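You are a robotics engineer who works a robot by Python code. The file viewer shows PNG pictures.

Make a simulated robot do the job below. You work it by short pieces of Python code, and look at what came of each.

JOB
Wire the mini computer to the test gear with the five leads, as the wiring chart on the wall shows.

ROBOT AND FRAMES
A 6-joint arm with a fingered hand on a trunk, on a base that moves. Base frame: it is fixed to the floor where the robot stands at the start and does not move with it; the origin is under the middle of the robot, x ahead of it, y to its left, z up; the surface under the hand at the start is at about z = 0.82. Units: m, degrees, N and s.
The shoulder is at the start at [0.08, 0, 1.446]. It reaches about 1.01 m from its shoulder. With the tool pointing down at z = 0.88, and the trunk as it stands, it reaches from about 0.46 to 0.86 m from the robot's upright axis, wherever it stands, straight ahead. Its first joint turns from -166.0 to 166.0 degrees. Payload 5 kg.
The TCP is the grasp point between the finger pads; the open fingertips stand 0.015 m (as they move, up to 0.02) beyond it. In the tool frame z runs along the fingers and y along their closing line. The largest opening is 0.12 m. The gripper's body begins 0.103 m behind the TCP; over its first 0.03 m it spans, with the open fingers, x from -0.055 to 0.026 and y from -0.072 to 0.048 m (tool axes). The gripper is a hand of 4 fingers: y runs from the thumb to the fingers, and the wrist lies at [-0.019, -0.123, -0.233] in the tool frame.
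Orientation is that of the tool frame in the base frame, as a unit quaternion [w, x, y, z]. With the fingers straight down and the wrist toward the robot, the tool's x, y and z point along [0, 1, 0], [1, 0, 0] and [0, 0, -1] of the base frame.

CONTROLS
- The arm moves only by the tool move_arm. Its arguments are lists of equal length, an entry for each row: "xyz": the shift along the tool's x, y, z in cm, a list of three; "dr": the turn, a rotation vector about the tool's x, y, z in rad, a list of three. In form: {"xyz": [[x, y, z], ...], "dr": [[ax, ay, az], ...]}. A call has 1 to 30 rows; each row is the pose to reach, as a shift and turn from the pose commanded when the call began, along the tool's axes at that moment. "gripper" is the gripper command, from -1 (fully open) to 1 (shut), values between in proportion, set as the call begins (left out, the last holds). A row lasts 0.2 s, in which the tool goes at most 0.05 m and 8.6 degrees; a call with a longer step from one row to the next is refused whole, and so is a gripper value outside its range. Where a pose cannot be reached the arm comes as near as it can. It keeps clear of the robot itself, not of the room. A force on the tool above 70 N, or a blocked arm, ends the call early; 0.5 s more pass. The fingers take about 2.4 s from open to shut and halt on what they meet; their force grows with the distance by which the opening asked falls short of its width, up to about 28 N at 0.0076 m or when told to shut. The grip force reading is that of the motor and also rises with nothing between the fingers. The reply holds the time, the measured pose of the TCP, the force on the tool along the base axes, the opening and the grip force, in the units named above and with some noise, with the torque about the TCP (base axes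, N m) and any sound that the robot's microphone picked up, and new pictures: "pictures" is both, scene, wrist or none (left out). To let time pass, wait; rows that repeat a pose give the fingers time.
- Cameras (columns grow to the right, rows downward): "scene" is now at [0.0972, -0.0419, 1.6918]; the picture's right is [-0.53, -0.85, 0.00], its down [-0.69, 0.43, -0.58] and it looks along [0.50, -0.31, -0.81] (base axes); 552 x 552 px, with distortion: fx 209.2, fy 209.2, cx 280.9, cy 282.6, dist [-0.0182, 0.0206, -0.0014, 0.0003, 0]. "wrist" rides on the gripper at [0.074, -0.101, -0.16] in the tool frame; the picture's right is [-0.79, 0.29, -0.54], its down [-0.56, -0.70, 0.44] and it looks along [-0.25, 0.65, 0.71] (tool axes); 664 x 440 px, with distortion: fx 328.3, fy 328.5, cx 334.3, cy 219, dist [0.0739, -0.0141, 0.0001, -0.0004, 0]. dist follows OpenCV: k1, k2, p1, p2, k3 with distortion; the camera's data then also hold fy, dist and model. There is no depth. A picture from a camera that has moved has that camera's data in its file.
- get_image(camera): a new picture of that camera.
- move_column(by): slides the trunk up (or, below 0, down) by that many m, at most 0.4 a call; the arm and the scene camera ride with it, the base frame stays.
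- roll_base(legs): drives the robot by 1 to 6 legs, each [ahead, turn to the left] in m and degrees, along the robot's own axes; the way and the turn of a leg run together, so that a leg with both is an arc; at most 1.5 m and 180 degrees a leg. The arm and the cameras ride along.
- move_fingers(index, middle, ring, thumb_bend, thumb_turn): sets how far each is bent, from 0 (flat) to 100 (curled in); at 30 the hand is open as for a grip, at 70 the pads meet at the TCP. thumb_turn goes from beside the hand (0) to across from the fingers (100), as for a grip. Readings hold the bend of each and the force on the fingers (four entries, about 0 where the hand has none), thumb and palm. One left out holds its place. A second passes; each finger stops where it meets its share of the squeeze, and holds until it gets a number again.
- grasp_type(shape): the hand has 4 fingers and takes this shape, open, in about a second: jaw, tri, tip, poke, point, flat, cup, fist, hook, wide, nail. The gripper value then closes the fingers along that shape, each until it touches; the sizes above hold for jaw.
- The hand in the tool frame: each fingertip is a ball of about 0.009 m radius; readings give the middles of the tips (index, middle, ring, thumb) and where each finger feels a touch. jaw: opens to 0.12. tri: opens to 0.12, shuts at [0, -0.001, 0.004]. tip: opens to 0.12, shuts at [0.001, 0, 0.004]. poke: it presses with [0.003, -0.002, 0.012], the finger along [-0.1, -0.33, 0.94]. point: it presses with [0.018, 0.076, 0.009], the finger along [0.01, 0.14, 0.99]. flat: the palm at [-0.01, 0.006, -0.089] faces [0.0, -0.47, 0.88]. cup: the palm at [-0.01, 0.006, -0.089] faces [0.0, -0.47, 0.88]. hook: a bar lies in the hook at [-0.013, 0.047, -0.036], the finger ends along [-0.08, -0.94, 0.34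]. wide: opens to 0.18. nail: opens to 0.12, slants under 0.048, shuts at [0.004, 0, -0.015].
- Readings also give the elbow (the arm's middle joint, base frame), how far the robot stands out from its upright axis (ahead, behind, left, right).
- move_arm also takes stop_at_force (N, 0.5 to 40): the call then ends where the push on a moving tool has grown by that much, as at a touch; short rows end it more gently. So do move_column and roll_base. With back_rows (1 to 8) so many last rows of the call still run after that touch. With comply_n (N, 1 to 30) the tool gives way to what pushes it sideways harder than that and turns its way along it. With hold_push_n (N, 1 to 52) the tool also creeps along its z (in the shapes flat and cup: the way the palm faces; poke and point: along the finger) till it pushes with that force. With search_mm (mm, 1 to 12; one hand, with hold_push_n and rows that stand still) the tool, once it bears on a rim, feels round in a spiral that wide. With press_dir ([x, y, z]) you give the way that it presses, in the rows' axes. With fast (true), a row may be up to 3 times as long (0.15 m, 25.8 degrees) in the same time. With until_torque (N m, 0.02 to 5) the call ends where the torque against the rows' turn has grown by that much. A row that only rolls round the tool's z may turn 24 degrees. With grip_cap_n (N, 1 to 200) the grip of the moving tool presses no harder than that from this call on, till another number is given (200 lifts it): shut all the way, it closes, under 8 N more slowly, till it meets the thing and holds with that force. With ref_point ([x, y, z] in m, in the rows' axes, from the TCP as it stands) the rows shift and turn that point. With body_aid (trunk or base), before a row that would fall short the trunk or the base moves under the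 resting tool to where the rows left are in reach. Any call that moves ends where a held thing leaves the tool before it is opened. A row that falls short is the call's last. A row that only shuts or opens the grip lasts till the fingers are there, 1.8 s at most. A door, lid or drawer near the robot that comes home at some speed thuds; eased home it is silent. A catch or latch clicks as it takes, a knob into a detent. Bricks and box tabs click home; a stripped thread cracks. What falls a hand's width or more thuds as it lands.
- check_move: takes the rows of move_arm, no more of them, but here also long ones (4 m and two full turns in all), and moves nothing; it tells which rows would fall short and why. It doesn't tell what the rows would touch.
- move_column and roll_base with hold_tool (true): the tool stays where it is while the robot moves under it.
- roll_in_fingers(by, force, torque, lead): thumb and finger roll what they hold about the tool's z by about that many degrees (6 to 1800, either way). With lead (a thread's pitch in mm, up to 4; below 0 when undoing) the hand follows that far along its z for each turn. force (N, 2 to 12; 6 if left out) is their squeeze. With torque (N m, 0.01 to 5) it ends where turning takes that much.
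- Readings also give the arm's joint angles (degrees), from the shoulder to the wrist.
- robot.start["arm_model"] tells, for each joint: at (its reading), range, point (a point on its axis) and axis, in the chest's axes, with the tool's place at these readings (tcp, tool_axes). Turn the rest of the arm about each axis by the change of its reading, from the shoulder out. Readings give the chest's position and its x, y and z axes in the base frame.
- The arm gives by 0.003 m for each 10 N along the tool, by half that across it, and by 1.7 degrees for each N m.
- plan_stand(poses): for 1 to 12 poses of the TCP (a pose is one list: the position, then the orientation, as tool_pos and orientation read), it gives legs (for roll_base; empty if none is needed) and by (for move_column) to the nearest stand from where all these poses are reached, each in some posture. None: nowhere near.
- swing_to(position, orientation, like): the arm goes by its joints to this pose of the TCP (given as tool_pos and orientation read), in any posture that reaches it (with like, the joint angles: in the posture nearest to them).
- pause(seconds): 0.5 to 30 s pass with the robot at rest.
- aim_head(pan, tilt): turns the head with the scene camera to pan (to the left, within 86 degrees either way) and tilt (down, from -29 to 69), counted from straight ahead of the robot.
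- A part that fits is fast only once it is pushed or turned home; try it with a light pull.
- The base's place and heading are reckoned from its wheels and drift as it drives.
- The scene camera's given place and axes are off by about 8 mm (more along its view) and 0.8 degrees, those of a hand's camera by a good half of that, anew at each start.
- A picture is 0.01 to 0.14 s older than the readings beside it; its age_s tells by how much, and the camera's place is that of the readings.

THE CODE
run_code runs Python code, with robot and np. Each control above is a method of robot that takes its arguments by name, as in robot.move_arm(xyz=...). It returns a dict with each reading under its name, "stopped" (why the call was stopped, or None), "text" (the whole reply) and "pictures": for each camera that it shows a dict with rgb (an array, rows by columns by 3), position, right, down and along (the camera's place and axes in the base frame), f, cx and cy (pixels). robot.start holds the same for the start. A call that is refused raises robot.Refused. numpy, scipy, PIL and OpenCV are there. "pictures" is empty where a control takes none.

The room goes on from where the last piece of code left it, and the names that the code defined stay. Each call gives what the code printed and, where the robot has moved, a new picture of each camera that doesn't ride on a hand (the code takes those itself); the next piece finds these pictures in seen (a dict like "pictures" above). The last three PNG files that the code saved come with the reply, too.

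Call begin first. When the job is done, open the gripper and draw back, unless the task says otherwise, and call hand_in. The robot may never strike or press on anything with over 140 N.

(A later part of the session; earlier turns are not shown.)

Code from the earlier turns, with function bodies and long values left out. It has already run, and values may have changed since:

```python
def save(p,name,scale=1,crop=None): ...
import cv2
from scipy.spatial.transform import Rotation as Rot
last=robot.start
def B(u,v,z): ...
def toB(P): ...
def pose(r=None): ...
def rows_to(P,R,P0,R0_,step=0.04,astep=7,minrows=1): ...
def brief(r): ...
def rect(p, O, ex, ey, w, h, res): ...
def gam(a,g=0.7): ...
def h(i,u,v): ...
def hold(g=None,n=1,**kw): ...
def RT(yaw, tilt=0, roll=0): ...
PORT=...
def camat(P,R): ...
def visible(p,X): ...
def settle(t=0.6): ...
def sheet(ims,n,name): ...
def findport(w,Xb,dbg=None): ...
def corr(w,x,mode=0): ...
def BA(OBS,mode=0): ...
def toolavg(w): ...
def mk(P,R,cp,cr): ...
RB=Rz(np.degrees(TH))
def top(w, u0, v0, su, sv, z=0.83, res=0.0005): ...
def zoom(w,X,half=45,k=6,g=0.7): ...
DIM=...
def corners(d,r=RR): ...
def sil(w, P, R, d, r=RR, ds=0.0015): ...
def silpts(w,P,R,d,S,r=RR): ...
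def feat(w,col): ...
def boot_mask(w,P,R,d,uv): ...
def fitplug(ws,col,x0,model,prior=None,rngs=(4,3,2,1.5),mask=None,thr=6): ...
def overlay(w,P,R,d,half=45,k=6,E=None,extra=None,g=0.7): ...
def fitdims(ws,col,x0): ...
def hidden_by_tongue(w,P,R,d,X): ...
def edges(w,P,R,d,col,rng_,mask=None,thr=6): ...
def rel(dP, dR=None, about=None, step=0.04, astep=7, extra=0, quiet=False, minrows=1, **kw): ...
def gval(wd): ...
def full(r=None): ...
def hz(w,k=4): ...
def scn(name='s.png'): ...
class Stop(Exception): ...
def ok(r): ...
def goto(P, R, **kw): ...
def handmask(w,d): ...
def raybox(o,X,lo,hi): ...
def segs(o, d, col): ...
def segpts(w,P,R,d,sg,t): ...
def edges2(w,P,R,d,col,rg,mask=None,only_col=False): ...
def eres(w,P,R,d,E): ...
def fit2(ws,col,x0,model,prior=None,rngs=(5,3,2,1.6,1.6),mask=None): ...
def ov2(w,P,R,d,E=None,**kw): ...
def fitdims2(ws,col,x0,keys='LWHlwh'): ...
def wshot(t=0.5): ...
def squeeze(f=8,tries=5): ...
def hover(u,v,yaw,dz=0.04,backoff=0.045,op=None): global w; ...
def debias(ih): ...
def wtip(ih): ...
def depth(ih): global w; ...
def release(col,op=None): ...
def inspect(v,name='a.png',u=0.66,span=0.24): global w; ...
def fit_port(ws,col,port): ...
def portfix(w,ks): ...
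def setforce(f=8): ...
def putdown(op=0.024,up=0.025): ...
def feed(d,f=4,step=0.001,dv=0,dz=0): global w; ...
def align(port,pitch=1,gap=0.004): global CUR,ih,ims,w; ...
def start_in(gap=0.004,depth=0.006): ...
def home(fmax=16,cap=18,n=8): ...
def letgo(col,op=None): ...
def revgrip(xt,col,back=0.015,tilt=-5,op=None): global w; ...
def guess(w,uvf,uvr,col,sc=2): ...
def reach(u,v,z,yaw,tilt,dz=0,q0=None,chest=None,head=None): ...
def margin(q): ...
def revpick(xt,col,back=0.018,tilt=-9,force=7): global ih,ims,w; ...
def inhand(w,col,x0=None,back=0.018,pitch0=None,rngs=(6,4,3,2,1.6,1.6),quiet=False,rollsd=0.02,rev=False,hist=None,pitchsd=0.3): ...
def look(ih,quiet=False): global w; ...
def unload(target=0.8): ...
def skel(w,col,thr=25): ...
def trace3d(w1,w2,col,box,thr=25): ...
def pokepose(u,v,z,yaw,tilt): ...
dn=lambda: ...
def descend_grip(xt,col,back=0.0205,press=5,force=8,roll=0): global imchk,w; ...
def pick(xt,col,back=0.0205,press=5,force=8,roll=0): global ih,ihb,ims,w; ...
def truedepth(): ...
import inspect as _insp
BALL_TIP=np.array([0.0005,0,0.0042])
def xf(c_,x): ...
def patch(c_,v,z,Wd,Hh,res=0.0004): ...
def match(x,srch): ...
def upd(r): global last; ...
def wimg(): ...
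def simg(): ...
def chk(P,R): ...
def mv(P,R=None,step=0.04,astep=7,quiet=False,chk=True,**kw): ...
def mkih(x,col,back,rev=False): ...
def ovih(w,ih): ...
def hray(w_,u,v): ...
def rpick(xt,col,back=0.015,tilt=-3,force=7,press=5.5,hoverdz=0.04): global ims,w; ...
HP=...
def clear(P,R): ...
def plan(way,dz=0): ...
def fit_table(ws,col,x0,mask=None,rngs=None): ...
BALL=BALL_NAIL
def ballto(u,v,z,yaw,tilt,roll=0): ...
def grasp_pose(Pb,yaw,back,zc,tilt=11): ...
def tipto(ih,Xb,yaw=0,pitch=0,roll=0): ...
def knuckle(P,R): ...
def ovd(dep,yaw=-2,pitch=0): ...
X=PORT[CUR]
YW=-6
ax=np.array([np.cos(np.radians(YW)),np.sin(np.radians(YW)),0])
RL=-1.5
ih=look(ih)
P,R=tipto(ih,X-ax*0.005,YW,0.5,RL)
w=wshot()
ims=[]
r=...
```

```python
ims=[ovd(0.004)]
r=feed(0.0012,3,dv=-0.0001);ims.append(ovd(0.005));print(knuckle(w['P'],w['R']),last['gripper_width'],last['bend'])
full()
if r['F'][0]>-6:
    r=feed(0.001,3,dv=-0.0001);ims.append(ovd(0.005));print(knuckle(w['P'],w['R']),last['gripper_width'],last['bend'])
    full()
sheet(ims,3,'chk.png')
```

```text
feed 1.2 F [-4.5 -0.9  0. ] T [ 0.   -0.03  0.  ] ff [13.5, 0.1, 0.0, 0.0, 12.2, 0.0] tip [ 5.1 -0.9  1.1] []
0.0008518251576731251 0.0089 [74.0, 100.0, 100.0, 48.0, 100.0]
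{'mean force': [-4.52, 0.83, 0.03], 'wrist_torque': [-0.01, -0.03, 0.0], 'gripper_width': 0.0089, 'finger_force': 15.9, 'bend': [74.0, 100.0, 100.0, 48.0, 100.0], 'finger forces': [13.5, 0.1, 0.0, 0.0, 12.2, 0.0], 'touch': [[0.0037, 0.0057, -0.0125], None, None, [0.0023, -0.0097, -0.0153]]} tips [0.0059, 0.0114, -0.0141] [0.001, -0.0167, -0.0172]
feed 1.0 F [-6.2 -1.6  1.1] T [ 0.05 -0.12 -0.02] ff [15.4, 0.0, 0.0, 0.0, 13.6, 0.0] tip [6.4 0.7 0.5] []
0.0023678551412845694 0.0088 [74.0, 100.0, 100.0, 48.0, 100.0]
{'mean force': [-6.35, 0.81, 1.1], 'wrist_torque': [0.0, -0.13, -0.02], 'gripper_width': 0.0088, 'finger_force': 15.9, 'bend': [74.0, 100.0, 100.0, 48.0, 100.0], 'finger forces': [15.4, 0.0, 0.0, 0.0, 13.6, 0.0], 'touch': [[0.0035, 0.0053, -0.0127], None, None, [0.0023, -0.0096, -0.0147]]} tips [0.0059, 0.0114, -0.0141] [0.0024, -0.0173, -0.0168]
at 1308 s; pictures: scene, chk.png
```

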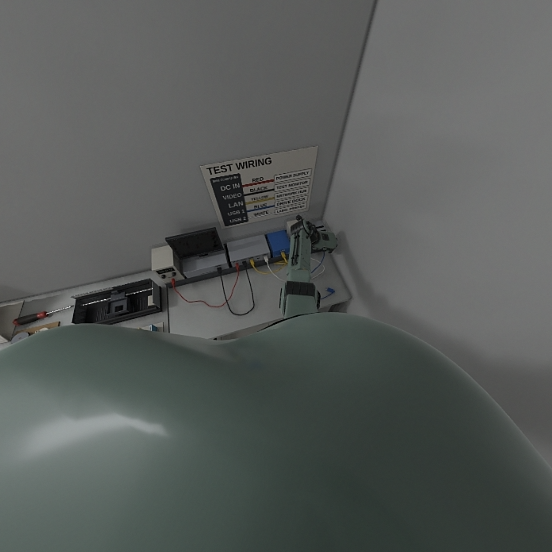

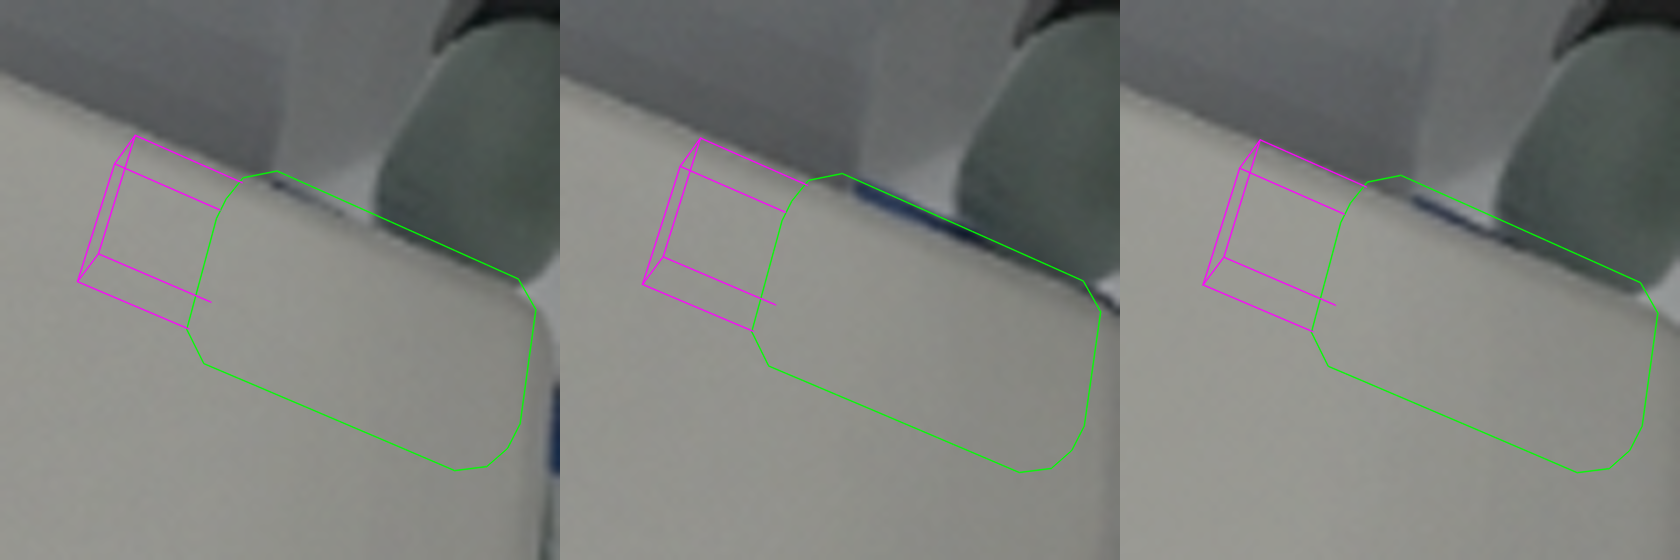

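```python
ims=[]
r=feed(0.0008,3);ims.append(ovd(0.005));full()
unload(0.5);ims.append(ovd(0.005))
r=feed(-0.0006,3);ims.append(ovd(0.005));full()
sheet(ims,3,'chk.png')
```

```text
feed 0.8 F [-7.1 -0.4  0.6] T [ 0.03 -0.11  0.03] ff [14.9, 0.0, 0.1, 0.0, 14.1, 0.0] tip [6.6 0.4 0.6] []
{'mean force': [-6.81, 2.21, 0.59], 'wrist_torque': [-0.01, -0.11, 0.03], 'gripper_width': 0.0088, 'finger_force': 15.8, 'bend': [74.0, 100.0, 100.0, 48.0, 100.0], 'finger forces': [14.9, 0.0, 0.1, 0.0, 14.1, 0.0], 'touch': [[0.0039, 0.0067, -0.013], None, None, [0.0013, -0.0095, -0.0135]]} tips [0.0059, 0.0114, -0.0141] [0.0024, -0.0173, -0.0168]
feed -3.1 F [-2.6 -0.3  0.9] T [ 0.01 -0.02 -0.03] ff [14.6, 0.1, 0.0, 0.0, 14.1, 0.0] tip [6.4 0.6 1.1] []
feed -1.2 F [ 0.  -0.2  0.6] T [ 0.03 -0.02  0.03] ff [7.2, 0.0, 0.0, 0.0, 7.5, 0.0] tip [5.4 0.2 0.5] []
feed -0.6 F [0.4 0.1 0.2] T [ 0.04 -0.02  0.04] ff [7.2, 0.0, 0.1, 0.0, 7.5, 0.1] tip [5.4 0.2 0.5] []
{'mean force': [0.41, -0.06, 0.23], 'wrist_torque': [0.03, -0.03, 0.04], 'gripper_width': 0.009, 'finger_force': 6.8, 'bend': [74.0, 100.0, 100.0, 48.0, 100.0], 'finger forces': [7.2, 0.0, 0.1, 0.0, 7.5, 0.1], 'touch': [[0.0054, 0.0062, -0.014], None, None, [0.0029, -0.0104, -0.0144]]} tips [0.0059, 0.0114, -0.0141] [0.0036, -0.018, -0.017]
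at 1313 s; pictures: scene, chk.png
```

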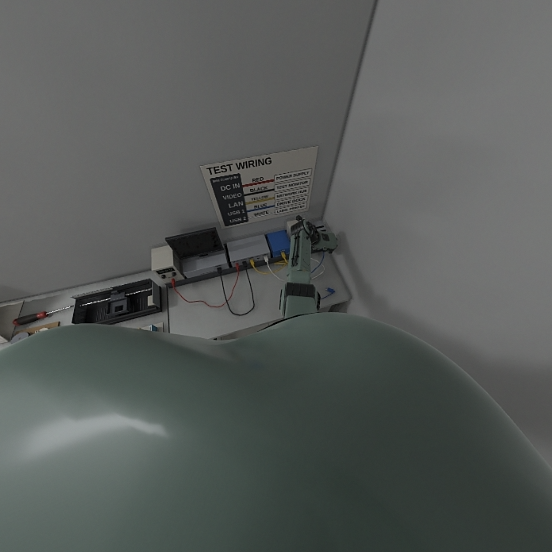

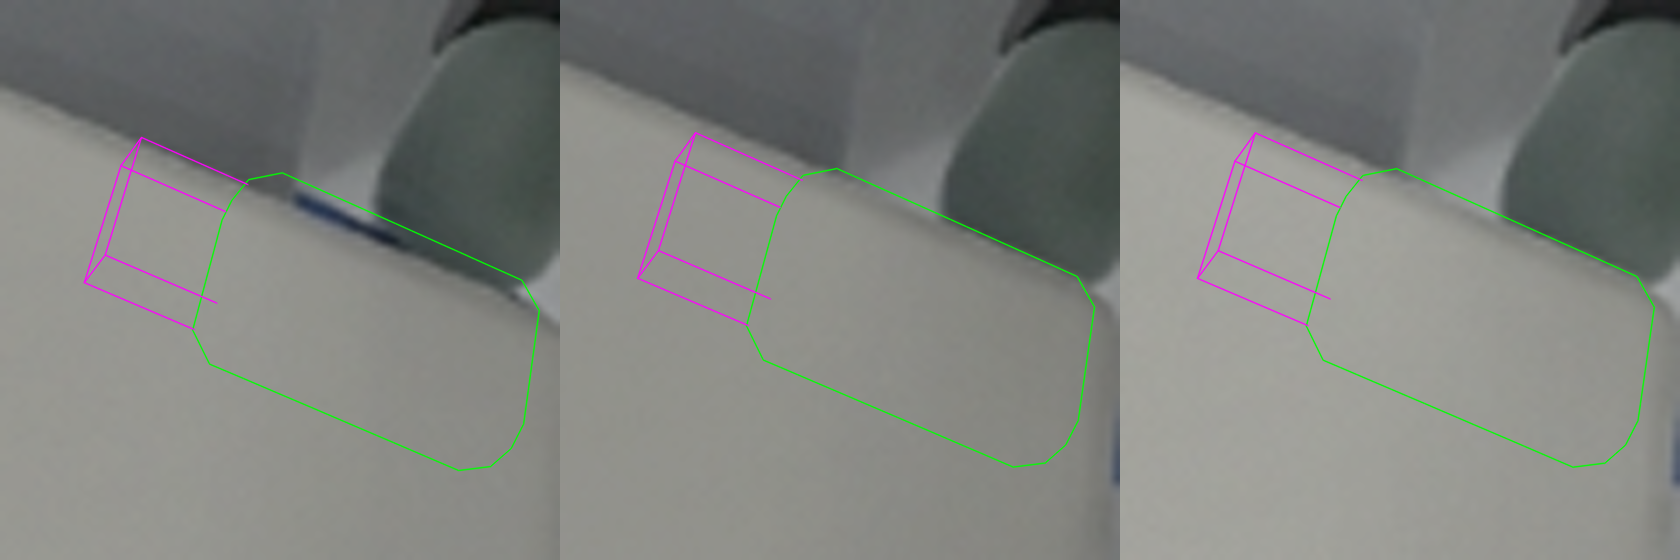

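```python
r=feed(-0.001,3);full()
F1=r['F'][0]
if F1<1.2:
    r=feed(-0.0007,3);full()
```

```text
feed -1.0 F [2.  0.2 0.3] T [ 0.04  0.01 -0.01] ff [11.9, 0.0, 0.1, 0.1, 12.4, 0.0] tip [5.1 0.8 0.1] []
{'mean force': [1.96, -0.54, 0.31], 'wrist_torque': [0.04, -0.01, -0.01], 'gripper_width': 0.0087, 'finger_force': 15.8, 'bend': [74.0, 100.0, 100.0, 48.0, 100.0], 'finger forces': [11.9, 0.0, 0.1, 0.1, 12.4, 0.0], 'touch': [[0.0029, 0.0061, -0.0106], None, None, [0.0021, -0.0101, -0.0125]]} tips [0.0059, 0.0114, -0.0141] [0.0036, -0.018, -0.017]
at 1314 s; pictures: scene
```

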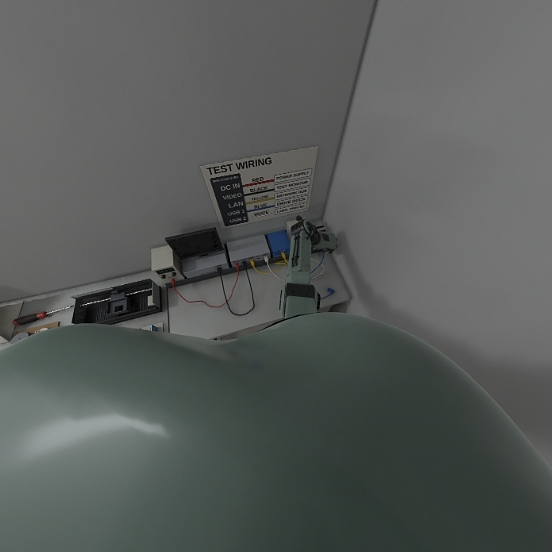

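```python
r=feed(0.0012,3)
hold(1.0,3,grip_cap_n=5)
r=hold(gval(0.0135),4);print(r['stopped']);w=wshot();full();print(knuckle(w['P'],w['R']))
ims=[ovd(0.005)]
sheet(ims,1,'chk.png')
```

```text
feed 1.2 F [ 0.9 -0.5  0.3] T [ 0.02  0.02 -0.01] ff [7.4, 0.0, 0.1, 0.0, 7.6, 0.0] tip [5.4 0.5 0.1] []
None
{'mean force': [-0.08, 0.42, -0.03], 'wrist_torque': [-0.02, 0.04, 0.02], 'gripper_width': 0.0157, 'finger_force': 0.1, 'bend': [73.0, 94.0, 96.0, 48.0, 100.0], 'finger forces': [0.2, 0.0, 0.0, 0.0, 0.1, 0.0]} tips [0.0053, 0.0166, -0.0151] [0.0026, -0.0185, -0.0162]
0.002217442564809491
at 1319 s; pictures: scene, chk.png
```

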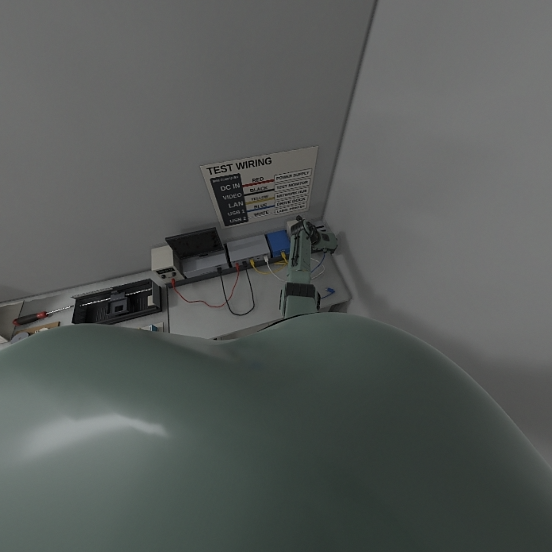

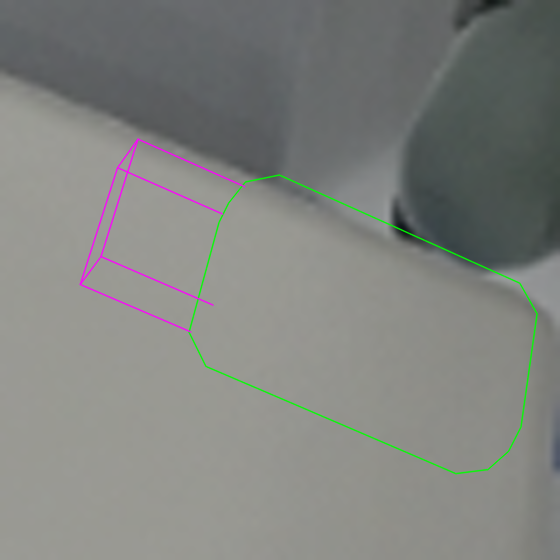

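```python
r=rel(B(-0.002,0.0012,0.008),step=0.002,stop_at_force=2,quiet=True);print(r['stopped']);w=wshot();full()
if not r['stopped']:
    r=rel(B(-0.006,0.002,0.012),step=0.004,stop_at_force=2,quiet=True);print(r['stopped']);w=wshot();full()
if not r['stopped']:
    r=rel(B(-0.035,0.008,0.015),step=0.008,stop_at_force=3,quiet=True);print(r['stopped']);w=wshot();full()
save(w,'w.png',2)
```

```text
None
{'mean force': [0.08, 0.21, 0.09], 'wrist_torque': [-0.04, 0.02, -0.01], 'gripper_width': 0.0149, 'finger_force': 0.1, 'bend': [73.0, 93.0, 95.0, 48.0, 100.0], 'finger forces': [0.1, 0.1, 0.1, 0.0, 0.0, 0.0]} tips [0.0053, 0.0166, -0.0151] [0.0026, -0.0172, -0.0163]
None
{'mean force': [-0.01, -0.09, -0.71], 'wrist_torque': [0.05, 0.03, -0.03], 'gripper_width': 0.0149, 'finger_force': 0.1, 'bend': [73.0, 93.0, 95.0, 48.0, 100.0], 'finger forces': [0.0, 0.0, 0.1, 0.0, 0.0, 0.1]} tips [0.0053, 0.0166, -0.0151] [0.0026, -0.0172, -0.0163]
None
{'mean force': [0.24, 0.4, -0.04], 'wrist_torque': [-0.05, 0.02, -0.05], 'gripper_width': 0.0149, 'finger_force': 0.0, 'bend': [73.0, 93.0, 95.0, 48.0, 100.0], 'finger forces': [0.0, 0.1, 0.0, 0.0, 0.0, 0.0]} tips [0.0053, 0.0166, -0.0151] [0.0026, -0.0172, -0.0163]
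at 1325 s; pictures: scene, w.png
```

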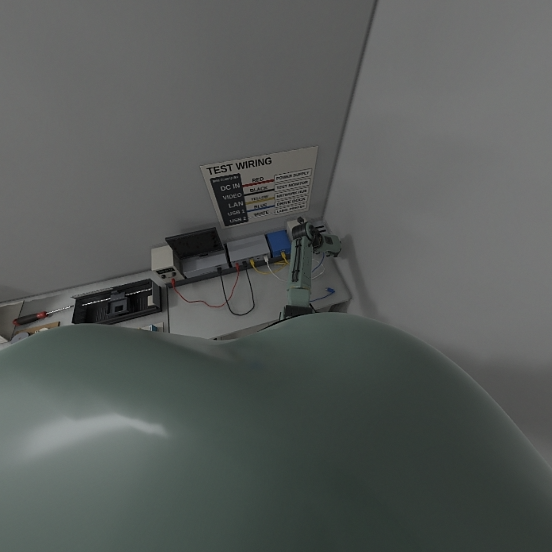

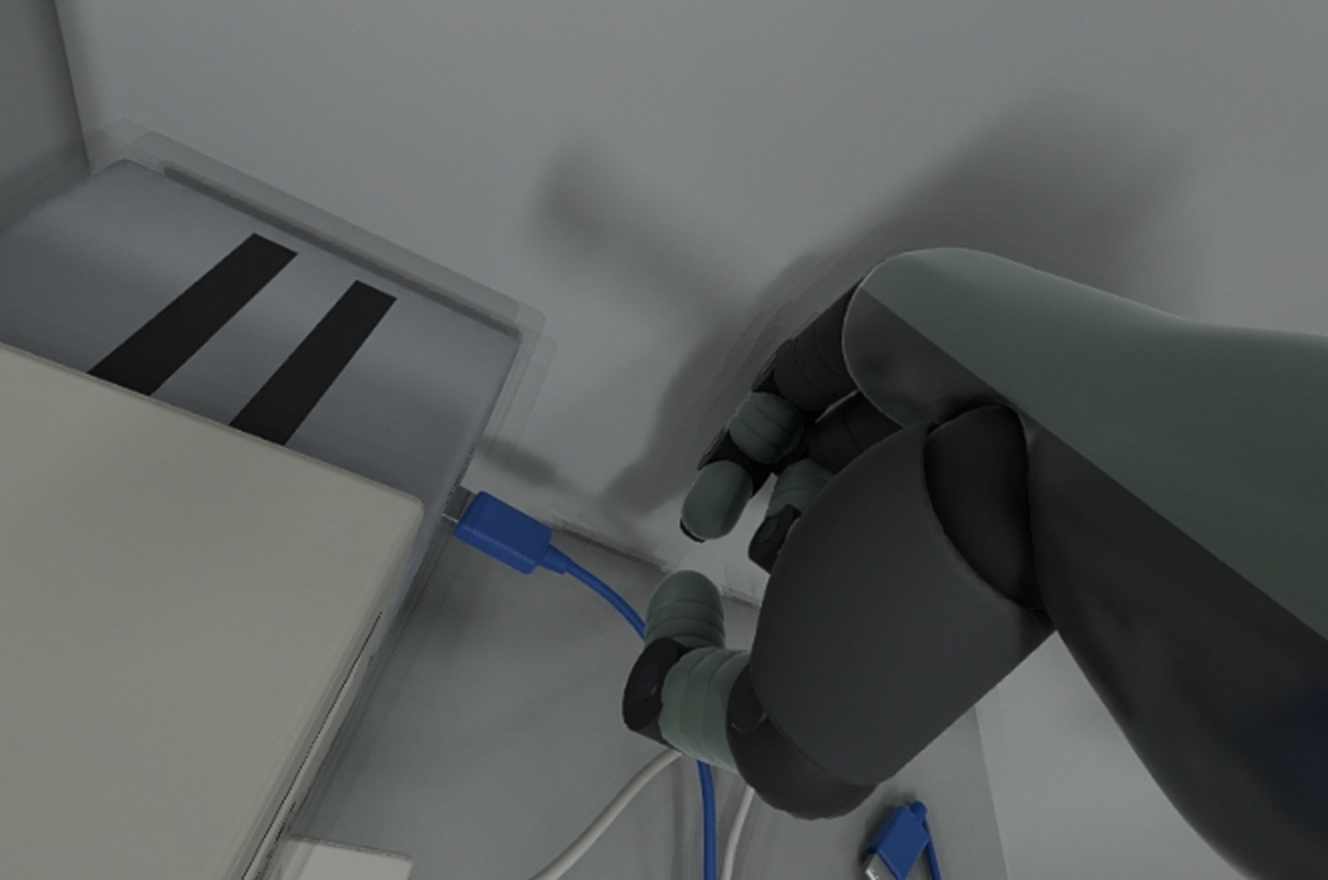

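```python
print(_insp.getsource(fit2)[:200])
d=DIM['b']
def fit_half(ws,col,port,gap0=0.005):
    d=DIM[col];X=PORT[port]
    def model(x,i): return B(*(X+x[:3])),RB@Rot.from_euler('ZYX',[x[3],-x[4],x[5]]).as_matrix(),dict(d,l=0.004,c=0.001)
    x0=np.zeros(6);x0[0]=-gap0
    x,cov,q,E=fit2(ws,col,x0,model,lambda x:np.r_[x[1:3]/0.001,x[3:]/0.06],rngs=(6,4,3,2.6))
    print(port,'gap mm',(-x[0]*1000).round(1),(x[1:3]*1000).round(1),np.degrees(x[3:]).round(1),q)
    return x,ov2(ws[0],*model(x,0),E=E[0],half=50,k=6)
xF,im=fit_half([w],'b','dock');wF=w
sheet([im],1,'chk.png')
P,R=pose();print(toB(P+R@BALL),last['joint angles'])
plan([(0.68,-0.47,0.97,-6,20),(0.66,-0.44,0.98,-6,25)])
print(HP)
```

```text
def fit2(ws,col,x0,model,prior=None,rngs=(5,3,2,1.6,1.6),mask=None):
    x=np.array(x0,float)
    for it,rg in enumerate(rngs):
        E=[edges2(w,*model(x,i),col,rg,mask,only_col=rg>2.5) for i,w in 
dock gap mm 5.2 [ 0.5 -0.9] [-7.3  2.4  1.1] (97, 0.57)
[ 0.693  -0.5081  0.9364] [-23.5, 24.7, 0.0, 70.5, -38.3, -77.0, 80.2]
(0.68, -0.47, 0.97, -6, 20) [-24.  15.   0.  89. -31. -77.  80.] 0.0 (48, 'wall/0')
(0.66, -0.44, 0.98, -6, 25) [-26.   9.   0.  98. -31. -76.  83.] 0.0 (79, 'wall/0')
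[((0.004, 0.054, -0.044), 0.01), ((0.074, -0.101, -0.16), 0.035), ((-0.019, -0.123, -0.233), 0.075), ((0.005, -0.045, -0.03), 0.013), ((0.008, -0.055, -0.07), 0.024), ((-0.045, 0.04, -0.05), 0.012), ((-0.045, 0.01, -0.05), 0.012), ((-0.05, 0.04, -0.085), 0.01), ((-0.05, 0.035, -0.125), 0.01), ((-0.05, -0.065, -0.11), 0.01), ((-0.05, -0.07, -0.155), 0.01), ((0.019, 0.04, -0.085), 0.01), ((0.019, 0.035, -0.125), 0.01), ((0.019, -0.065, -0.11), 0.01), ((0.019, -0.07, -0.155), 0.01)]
at 1325 s; pictures: chk.png
```

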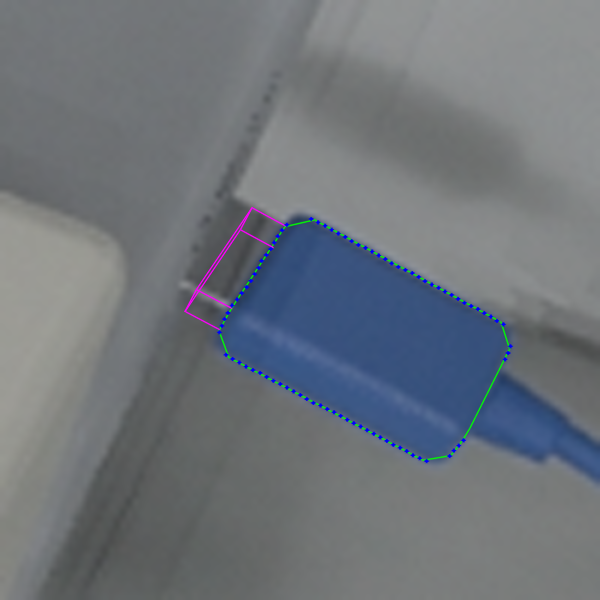

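```python
ok(mv(*ballto(0.68,-0.47,0.97,-6,20),quiet=True));ok(mv(*ballto(0.66,-0.44,0.98,-6,25),quiet=True))
upd(robot.grasp_type(shape='tip'));BALL=BALL_TIP;TILT=25;ROLL=0;ROLL0=0
r=hold(gval(0.023),12,grip_cap_n=7);w=wshot();full();print(last['fingertips'])
save(w,'w.png',2)
print([k for k in last.keys()])
```

```text
{'mean force': [0.5, -0.02, 0.25], 'wrist_torque': [-0.01, 0.0, -0.03], 'gripper_width': 0.0235, 'finger_force': 0.0, 'bend': [62.0, 93.0, 95.0, 62.0, 100.0], 'finger forces': [0.0, 0.0, 0.0, 0.1, 0.0, 0.0]} tips [0.0012, 0.0198, 0.0044] [-0.0004, -0.0207, 0.0032]
[[0.0012, 0.0198, 0.0044], [-0.0115, -0.0046, -0.0553], [-0.0329, -0.0082, -0.0651], [-0.0004, -0.0207, 0.0032]]
['stopped', 'text', 'clock', 'tool_pos', 'orientation', 'force', 'mean force', 'wrist_torque', 'gripper_width', 'finger_force', 'shape', 'bend', 'finger forces', 'fingertips', 'joint angles', 'elbow', 'trunk travel left (down, up)', 'robot x, y, heading', 'stands out', 'chest position', 'chest axes', 'head pan, tilt', 'pictures', '_cor']
at 1334 s; pictures: scene, w.png
```

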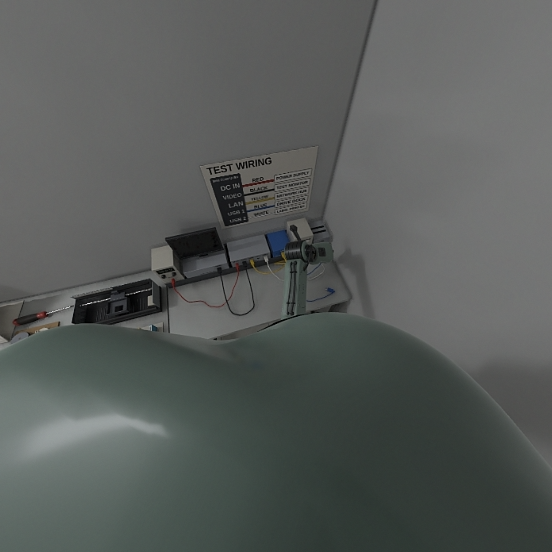

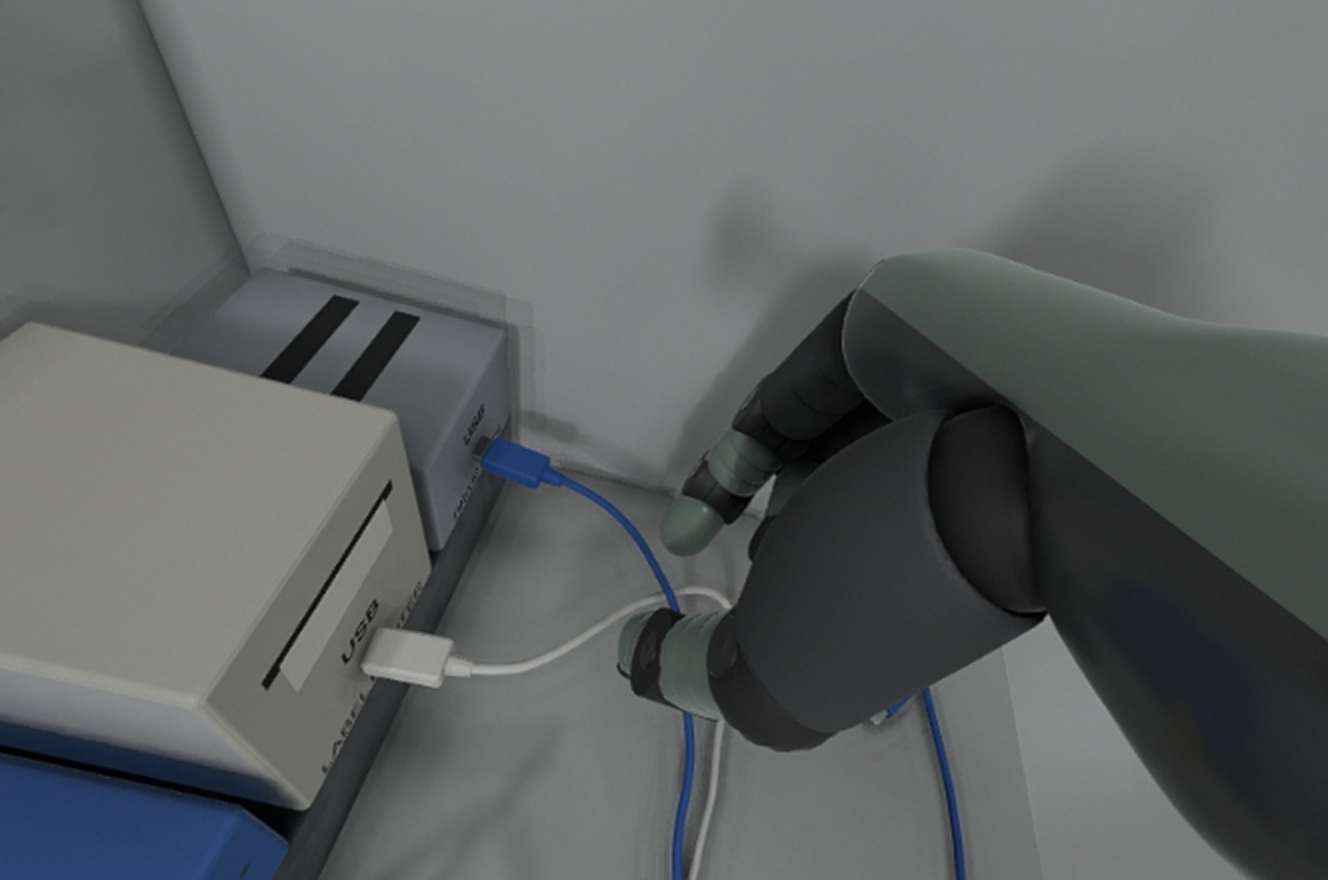

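```python
wF2=w
xF,im=fit_half([wF,wF2],'b','dock');ims=[im]
print(portfix(wF2,['prn']))
Rp=Rot.from_euler('ZYX',[xF[3],-xF[4],xF[5]]).as_matrix()
C=X+xF[:3]-Rp[:,0]*0.020;print(C)
yw=-6
ok(mv(*ballto(0.70,-0.49,0.945,yw,25),quiet=True))
r=mv(*ballto(0.715,C[1]+0.004,0.93,yw,25),quiet=True,step=0.005,stop_at_force=2);print(r['stopped'])
w=wshot();full();print(toB(w['P']+w['R']@BALL))
x2,im=fit_half([wF,wF2,w],'b','dock');ims.append(im)
save(w,'w.png',2);sheet(ims,2,'chk.png')
```

```text
dock gap mm 5.2 [ 0.2 -1.3] [-7.3  2.4 -0.2] (161, 0.62)
{}
[ 0.7376 -0.5179  0.893 ]
None
{'mean force': [-0.13, 0.39, -0.12], 'wrist_torque': [0.02, -0.01, -0.01], 'gripper_width': 0.0235, 'finger_force': 0.1, 'bend': [62.0, 93.0, 95.0, 62.0, 100.0], 'finger forces': [0.0, 0.1, 0.0, 0.1, 0.1, 0.0]} tips [0.0012, 0.0198, 0.0044] [0.0004, -0.022, 0.0037]
[ 0.7165 -0.5155  0.931 ]
dock gap mm 5.0 [ 0.9 -0.5] [-7.1  2.7 -0.5] (246, 0.92)
at 1337 s; pictures: scene, w.png, chk.png
```

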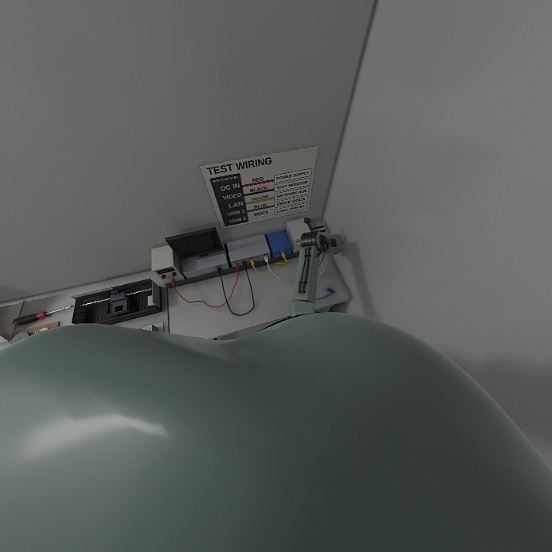

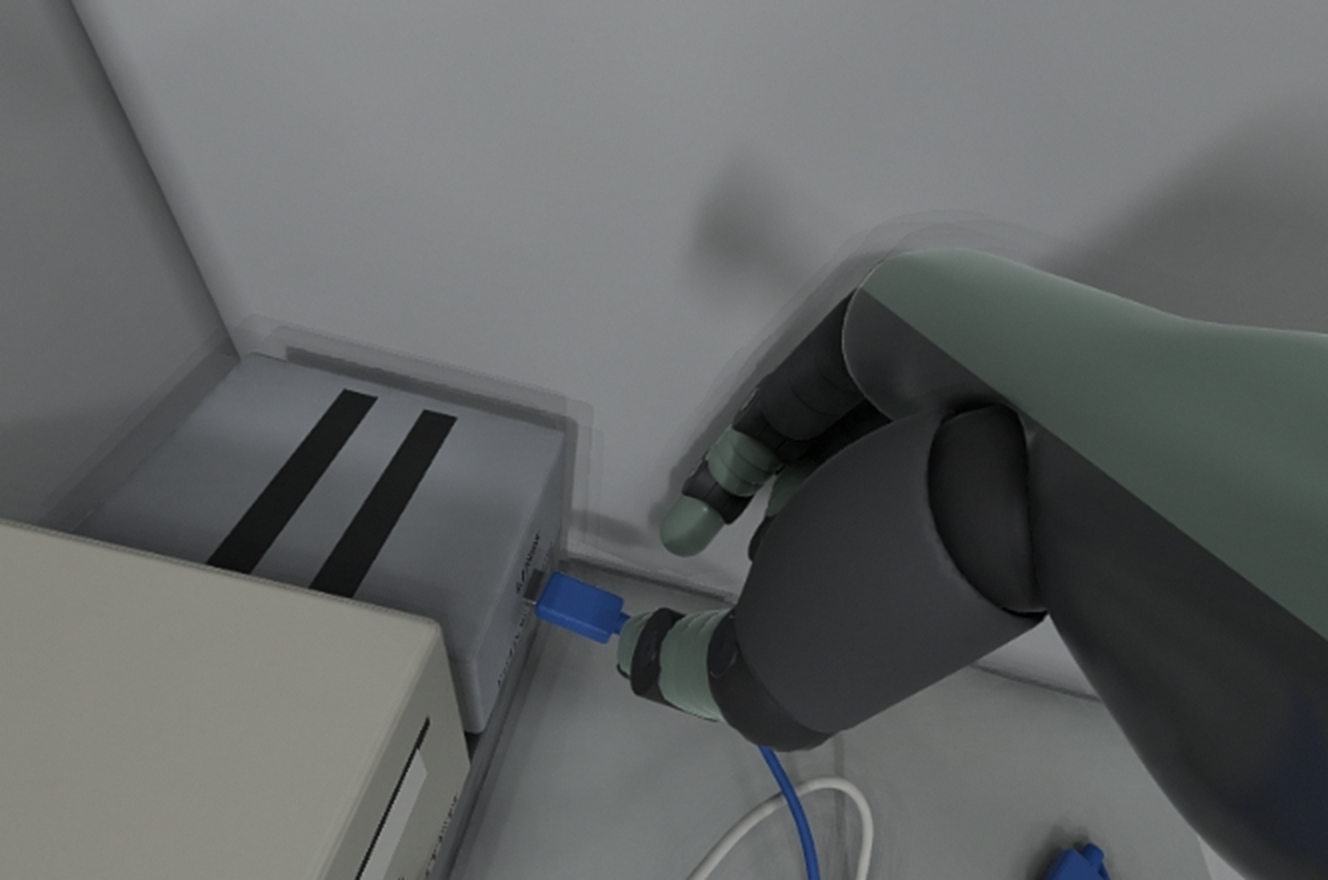

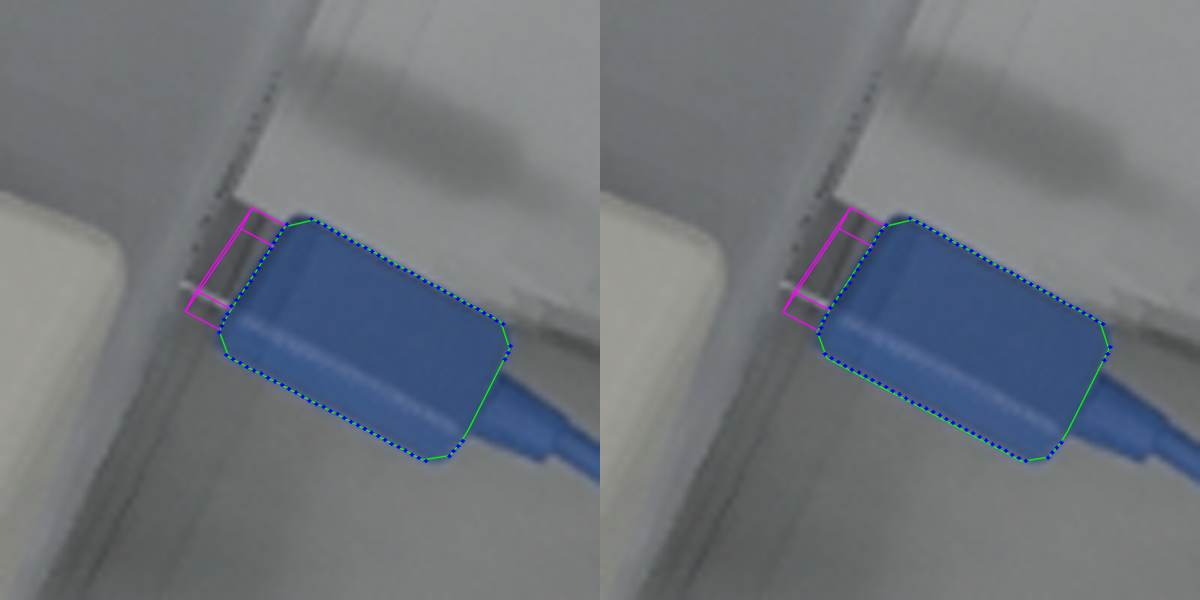

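```python
xF=x2
def gripC(x,back=0.020):
    Rp=Rot.from_euler('ZYX',[x[3],-x[4],x[5]]).as_matrix();return X+x[:3]-Rp[:,0]*back
C=gripC(xF);print(C)
r=goto(*ballto(C[0]-0.001,C[1],0.9125,yw,25),quiet=True,step=0.004,stop_at_force=2);print(r['stopped'])
w=wshot();full();print(toB(w['P']+w['R']@BALL))
def fit_half1(w,col,port,x0,mask=None):
    d=DIM[col];X=PORT[port]
    def model(x,i): return B(*(X+x[:3])),RB@Rot.from_euler('ZYX',[x[3],-x[4],x[5]]).as_matrix(),dict(d,l=0.004,c=0.001)
    x,cov,q,E=fit2([w],col,x0,model,lambda x:np.r_[(x[1]-x0[1])/0.002,(x[2]-x0[2])/0.0006,(x[3:]-x0[3:])/0.02],rngs=(6,4,3,2.6),mask=mask)
    print(port,'gap mm',(-x[0]*1000).round(1),(x[1:3]*1000).round(1),np.degrees(x[3:]).round(1),q)
    return x,ov2(w,*model(x,0),E=E[0],half=50,k=6)
x3,im=fit_half1(w,'b','dock',xF,handmask(w,None));print(gripC(x3))
sheet([im],1,'chk.png');save(w,'w.png',2)
```

```text
[ 0.7378 -0.5172  0.8938]
None
{'mean force': [0.09, 0.16, 0.06], 'wrist_torque': [0.0, 0.05, 0.02], 'gripper_width': 0.0235, 'finger_force': 0.1, 'bend': [62.0, 93.0, 95.0, 62.0, 100.0], 'finger forces': [0.1, 0.0, 0.0, 0.0, 0.1, 0.0]} tips [0.0012, 0.0198, 0.0044] [0.0004, -0.022, 0.0037]
[ 0.7372 -0.5168  0.9134]
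dock gap mm 4.4 [ 1.4 -0.8] [-7.1  2.9 -0.4] (69, 0.48)
[ 0.7384 -0.5167  0.8934]
at 1340 s; pictures: scene, chk.png, w.png
```

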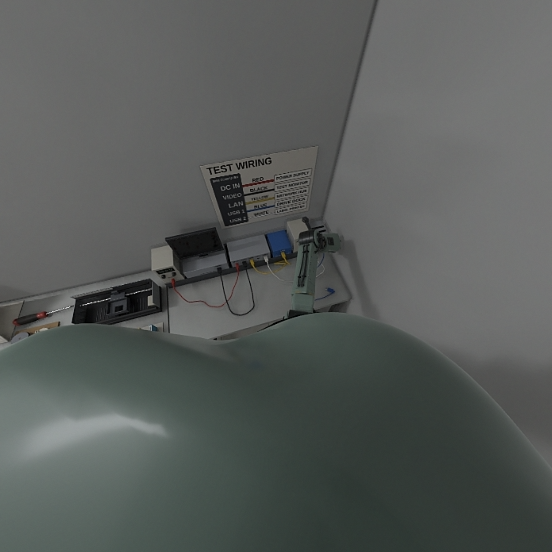

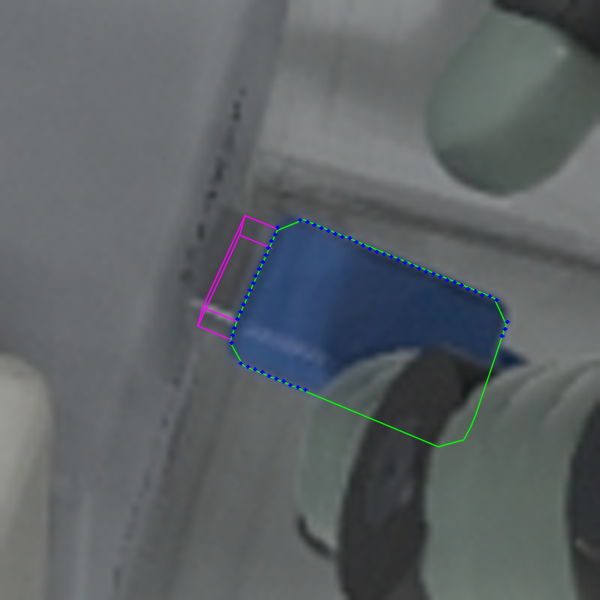

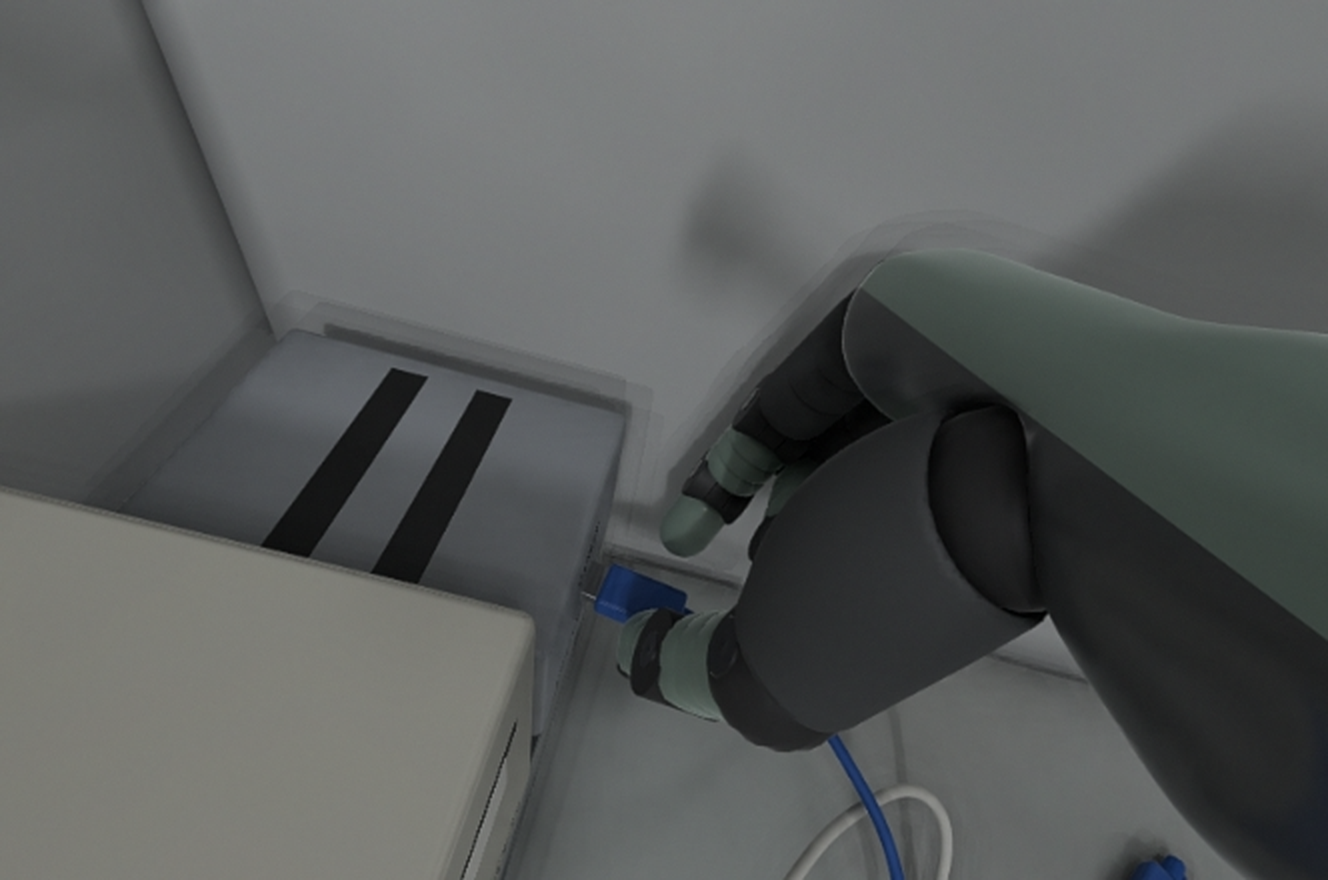

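```python
r=goto(*ballto(0.7378,-0.5177,0.8945,yw,25),quiet=True,step=0.003,stop_at_force=2);print(r['stopped'])
w=wshot();full();print(toB(w['P']+w['R']@BALL))
x4,im=fit_half1(w,'b','dock',xF,handmask(w,None));print(gripC(x4))
tp=w['tips'];print('tips world',toB(w['P']+w['R']@tp[0]),toB(w['P']+w['R']@tp[3]))
sheet([im],1,'chk.png')
```

```text
None
{'mean force': [0.29, -0.09, 0.17], 'wrist_torque': [0.0, 0.0, -0.03], 'gripper_width': 0.0235, 'finger_force': 0.0, 'bend': [62.0, 93.0, 95.0, 62.0, 100.0], 'finger forces': [0.0, 0.1, 0.1, 0.0, 0.1, 0.0]} tips [0.0012, 0.0198, 0.0044] [0.0004, -0.022, 0.0037]
[ 0.7369 -0.5192  0.8947]
dock gap mm 4.4 [ 0.1 -0.9] [-6.5  3.2 -0.3] (78, 0.8)
[ 0.7384 -0.5182  0.8932]
tips world [ 0.7355 -0.539   0.8946] [ 0.7389 -0.4973  0.8952]
at 1342 s; pictures: scene, chk.png
```

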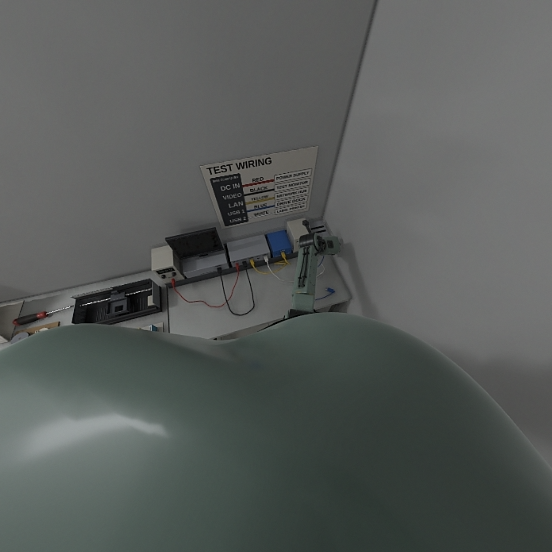

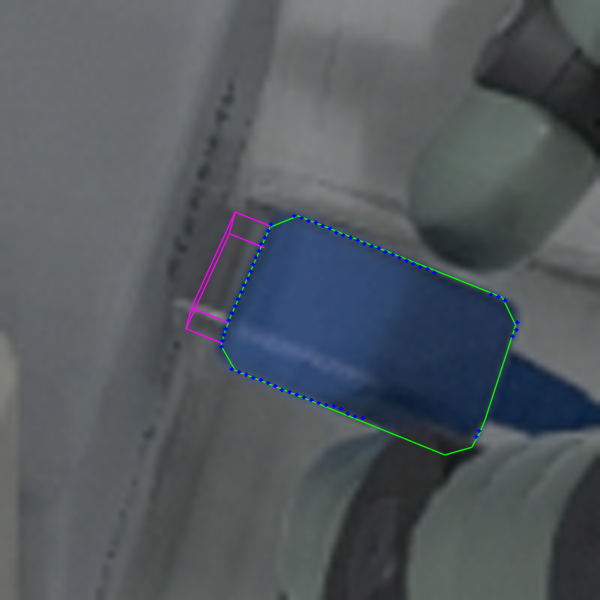

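```python
r=rel(B(0.0006,0,-0.0007),quiet=True,step=0.001,stop_at_force=2)
r=hold(1.0,8,grip_cap_n=7);print(r['stopped']);w=wshot();full()
print(toB(last['mean force']))
ih=inhand(w,'b',back=0.0205,pitch0=-np.radians(22));ims=[ih['im']]
print('tip',(wtip(ih)-X)*1000)
sheet(ims,1,'chk.png')
```

```text
None
{'mean force': [-0.25, 0.24, 0.26], 'wrist_torque': [0.01, 0.02, 0.01], 'gripper_width': 0.0114, 'finger_force': 7.4, 'bend': [65.0, 100.0, 100.0, 66.0, 100.0], 'finger forces': [5.8, 0.0, 0.0, 0.1, 5.7, 0.0], 'touch': [[0.0012, 0.008, 0.0042], None, None, [-0.0003, -0.0085, 0.0034]]} tips [0.0022, 0.0154, 0.0048] [-0.0005, -0.0159, 0.0029]
[-0.3205  0.1317  0.26  ]
in hand [ 1.1 -0.1  5.1] ypr [  1.6 -21.2  -0.1] e 4.9 sc 0.002 sd [0.3 0.8 1.1] (98, 0.89) | world mid [ 0.7372 -0.5188  0.8922] tip [ 0.7674 -0.5211  0.894 ] ypr [-4.3  3.5  0.1]
tip [ 4.7982 -0.4715 -1.1676]
at 1345 s; pictures: scene, chk.png
```

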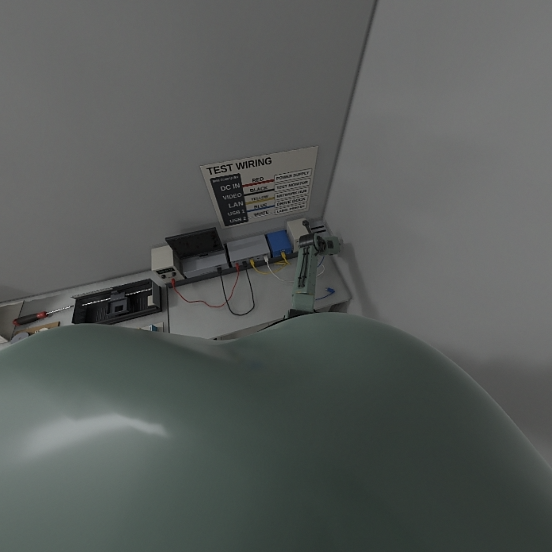

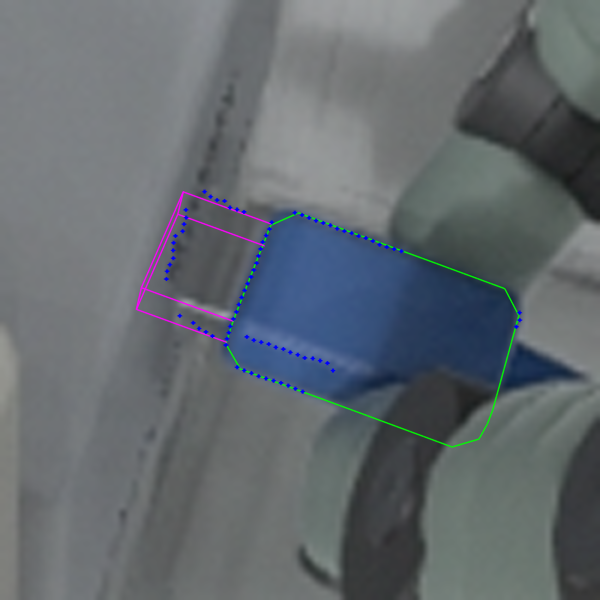

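```python
r=hold(1.0,4,grip_cap_n=14);w=wshot();full()
for i in range(4):
    r=feed(-0.0028,6,dv=0.00025)
    if r['stopped']: print(r['stopped'])
full()
r=rel(B(-0.012,0.002,0.004),step=0.004,stop_at_force=4,quiet=True)
ih=look(ih);ims=[ih['im']];full()
sheet(ims,1,'chk.png');scn()
```

```text
{'mean force': [-1.55, -0.14, 0.09], 'wrist_torque': [-0.02, -0.02, 0.0], 'gripper_width': 0.0097, 'finger_force': 14.1, 'bend': [65.0, 100.0, 100.0, 67.0, 100.0], 'finger forces': [13.7, 0.0, 0.1, 0.0, 13.1, 0.0], 'touch': [[0.0022, 0.0092, 0.0044], None, None, [0.0006, -0.0071, 0.0036]]} tips [0.0029, 0.0152, 0.0054] [-0.0006, -0.0142, 0.0025]
feed -2.8 F [ 1.2 -0.4 -0.1] T [-0.    0.01 -0.05] ff [13.0, 0.0, 0.0, 0.1, 12.9, 0.0] tip [ 3.6 -0.3 -0.5] []
feed -2.8 F [0.2 0.2 0.2] T [ 0.06 -0.01 -0.01] ff [13.1, 0.0, 0.0, 0.0, 13.2, 0.1] tip [ 1.   2.4 -0.6] []
feed -2.8 F [ 0.1  0.2 -0.5] T [-0.01 -0.   -0.01] ff [13.2, 0.1, 0.1, 0.0, 13.3, 0.1] tip [-2.4  0.6 -0.8] []
feed -2.8 F [0.  0.5 0.3] T [-0.   -0.02 -0.02] ff [13.2, 0.0, 0.1, 0.0, 13.3, 0.0] tip [-5.8  1.1 -0.7] []
{'mean force': [0.2, 0.46, 0.26], 'wrist_torque': [-0.01, -0.02, -0.02], 'gripper_width': 0.0097, 'finger_force': 13.9, 'bend': [65.0, 100.0, 100.0, 67.0, 100.0], 'finger forces': [13.2, 0.0, 0.1, 0.0, 13.3, 0.0], 'touch': [[0.0038, 0.0087, 0.0049], None, None, [0.0012, -0.0086, 0.0041]]} tips [0.0028, 0.0137, 0.0049] [0.0011, -0.0155, 0.003]
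in hand [ 2.4 -0.4  4.2] ypr [  2.2 -21.    0.2] e 4.1 sc 0.011 sd [0.3 0.7 1.1] (96, 0.64) | world mid [ 0.7161 -0.5144  0.8976] tip [ 0.7463 -0.5164  0.8995] ypr [-3.8  3.7  0.4]
{'mean force': [0.24, -0.11, -0.25], 'wrist_torque': [-0.03, 0.03, 0.02], 'gripper_width': 0.0097, 'finger_force': 14.0, 'bend': [65.0, 100.0, 100.0, 67.0, 100.0], 'finger forces': [13.1, 0.0, 0.1, 0.0, 13.2, 0.0], 'touch': [[0.0026, 0.0077, 0.0044], None, None, [0.0009, -0.0082, 0.0043]]} tips [0.0028, 0.0137, 0.0049] [0.0011, -0.0155, 0.003]
at 1354 s; pictures: scene, chk.png, s.png
```

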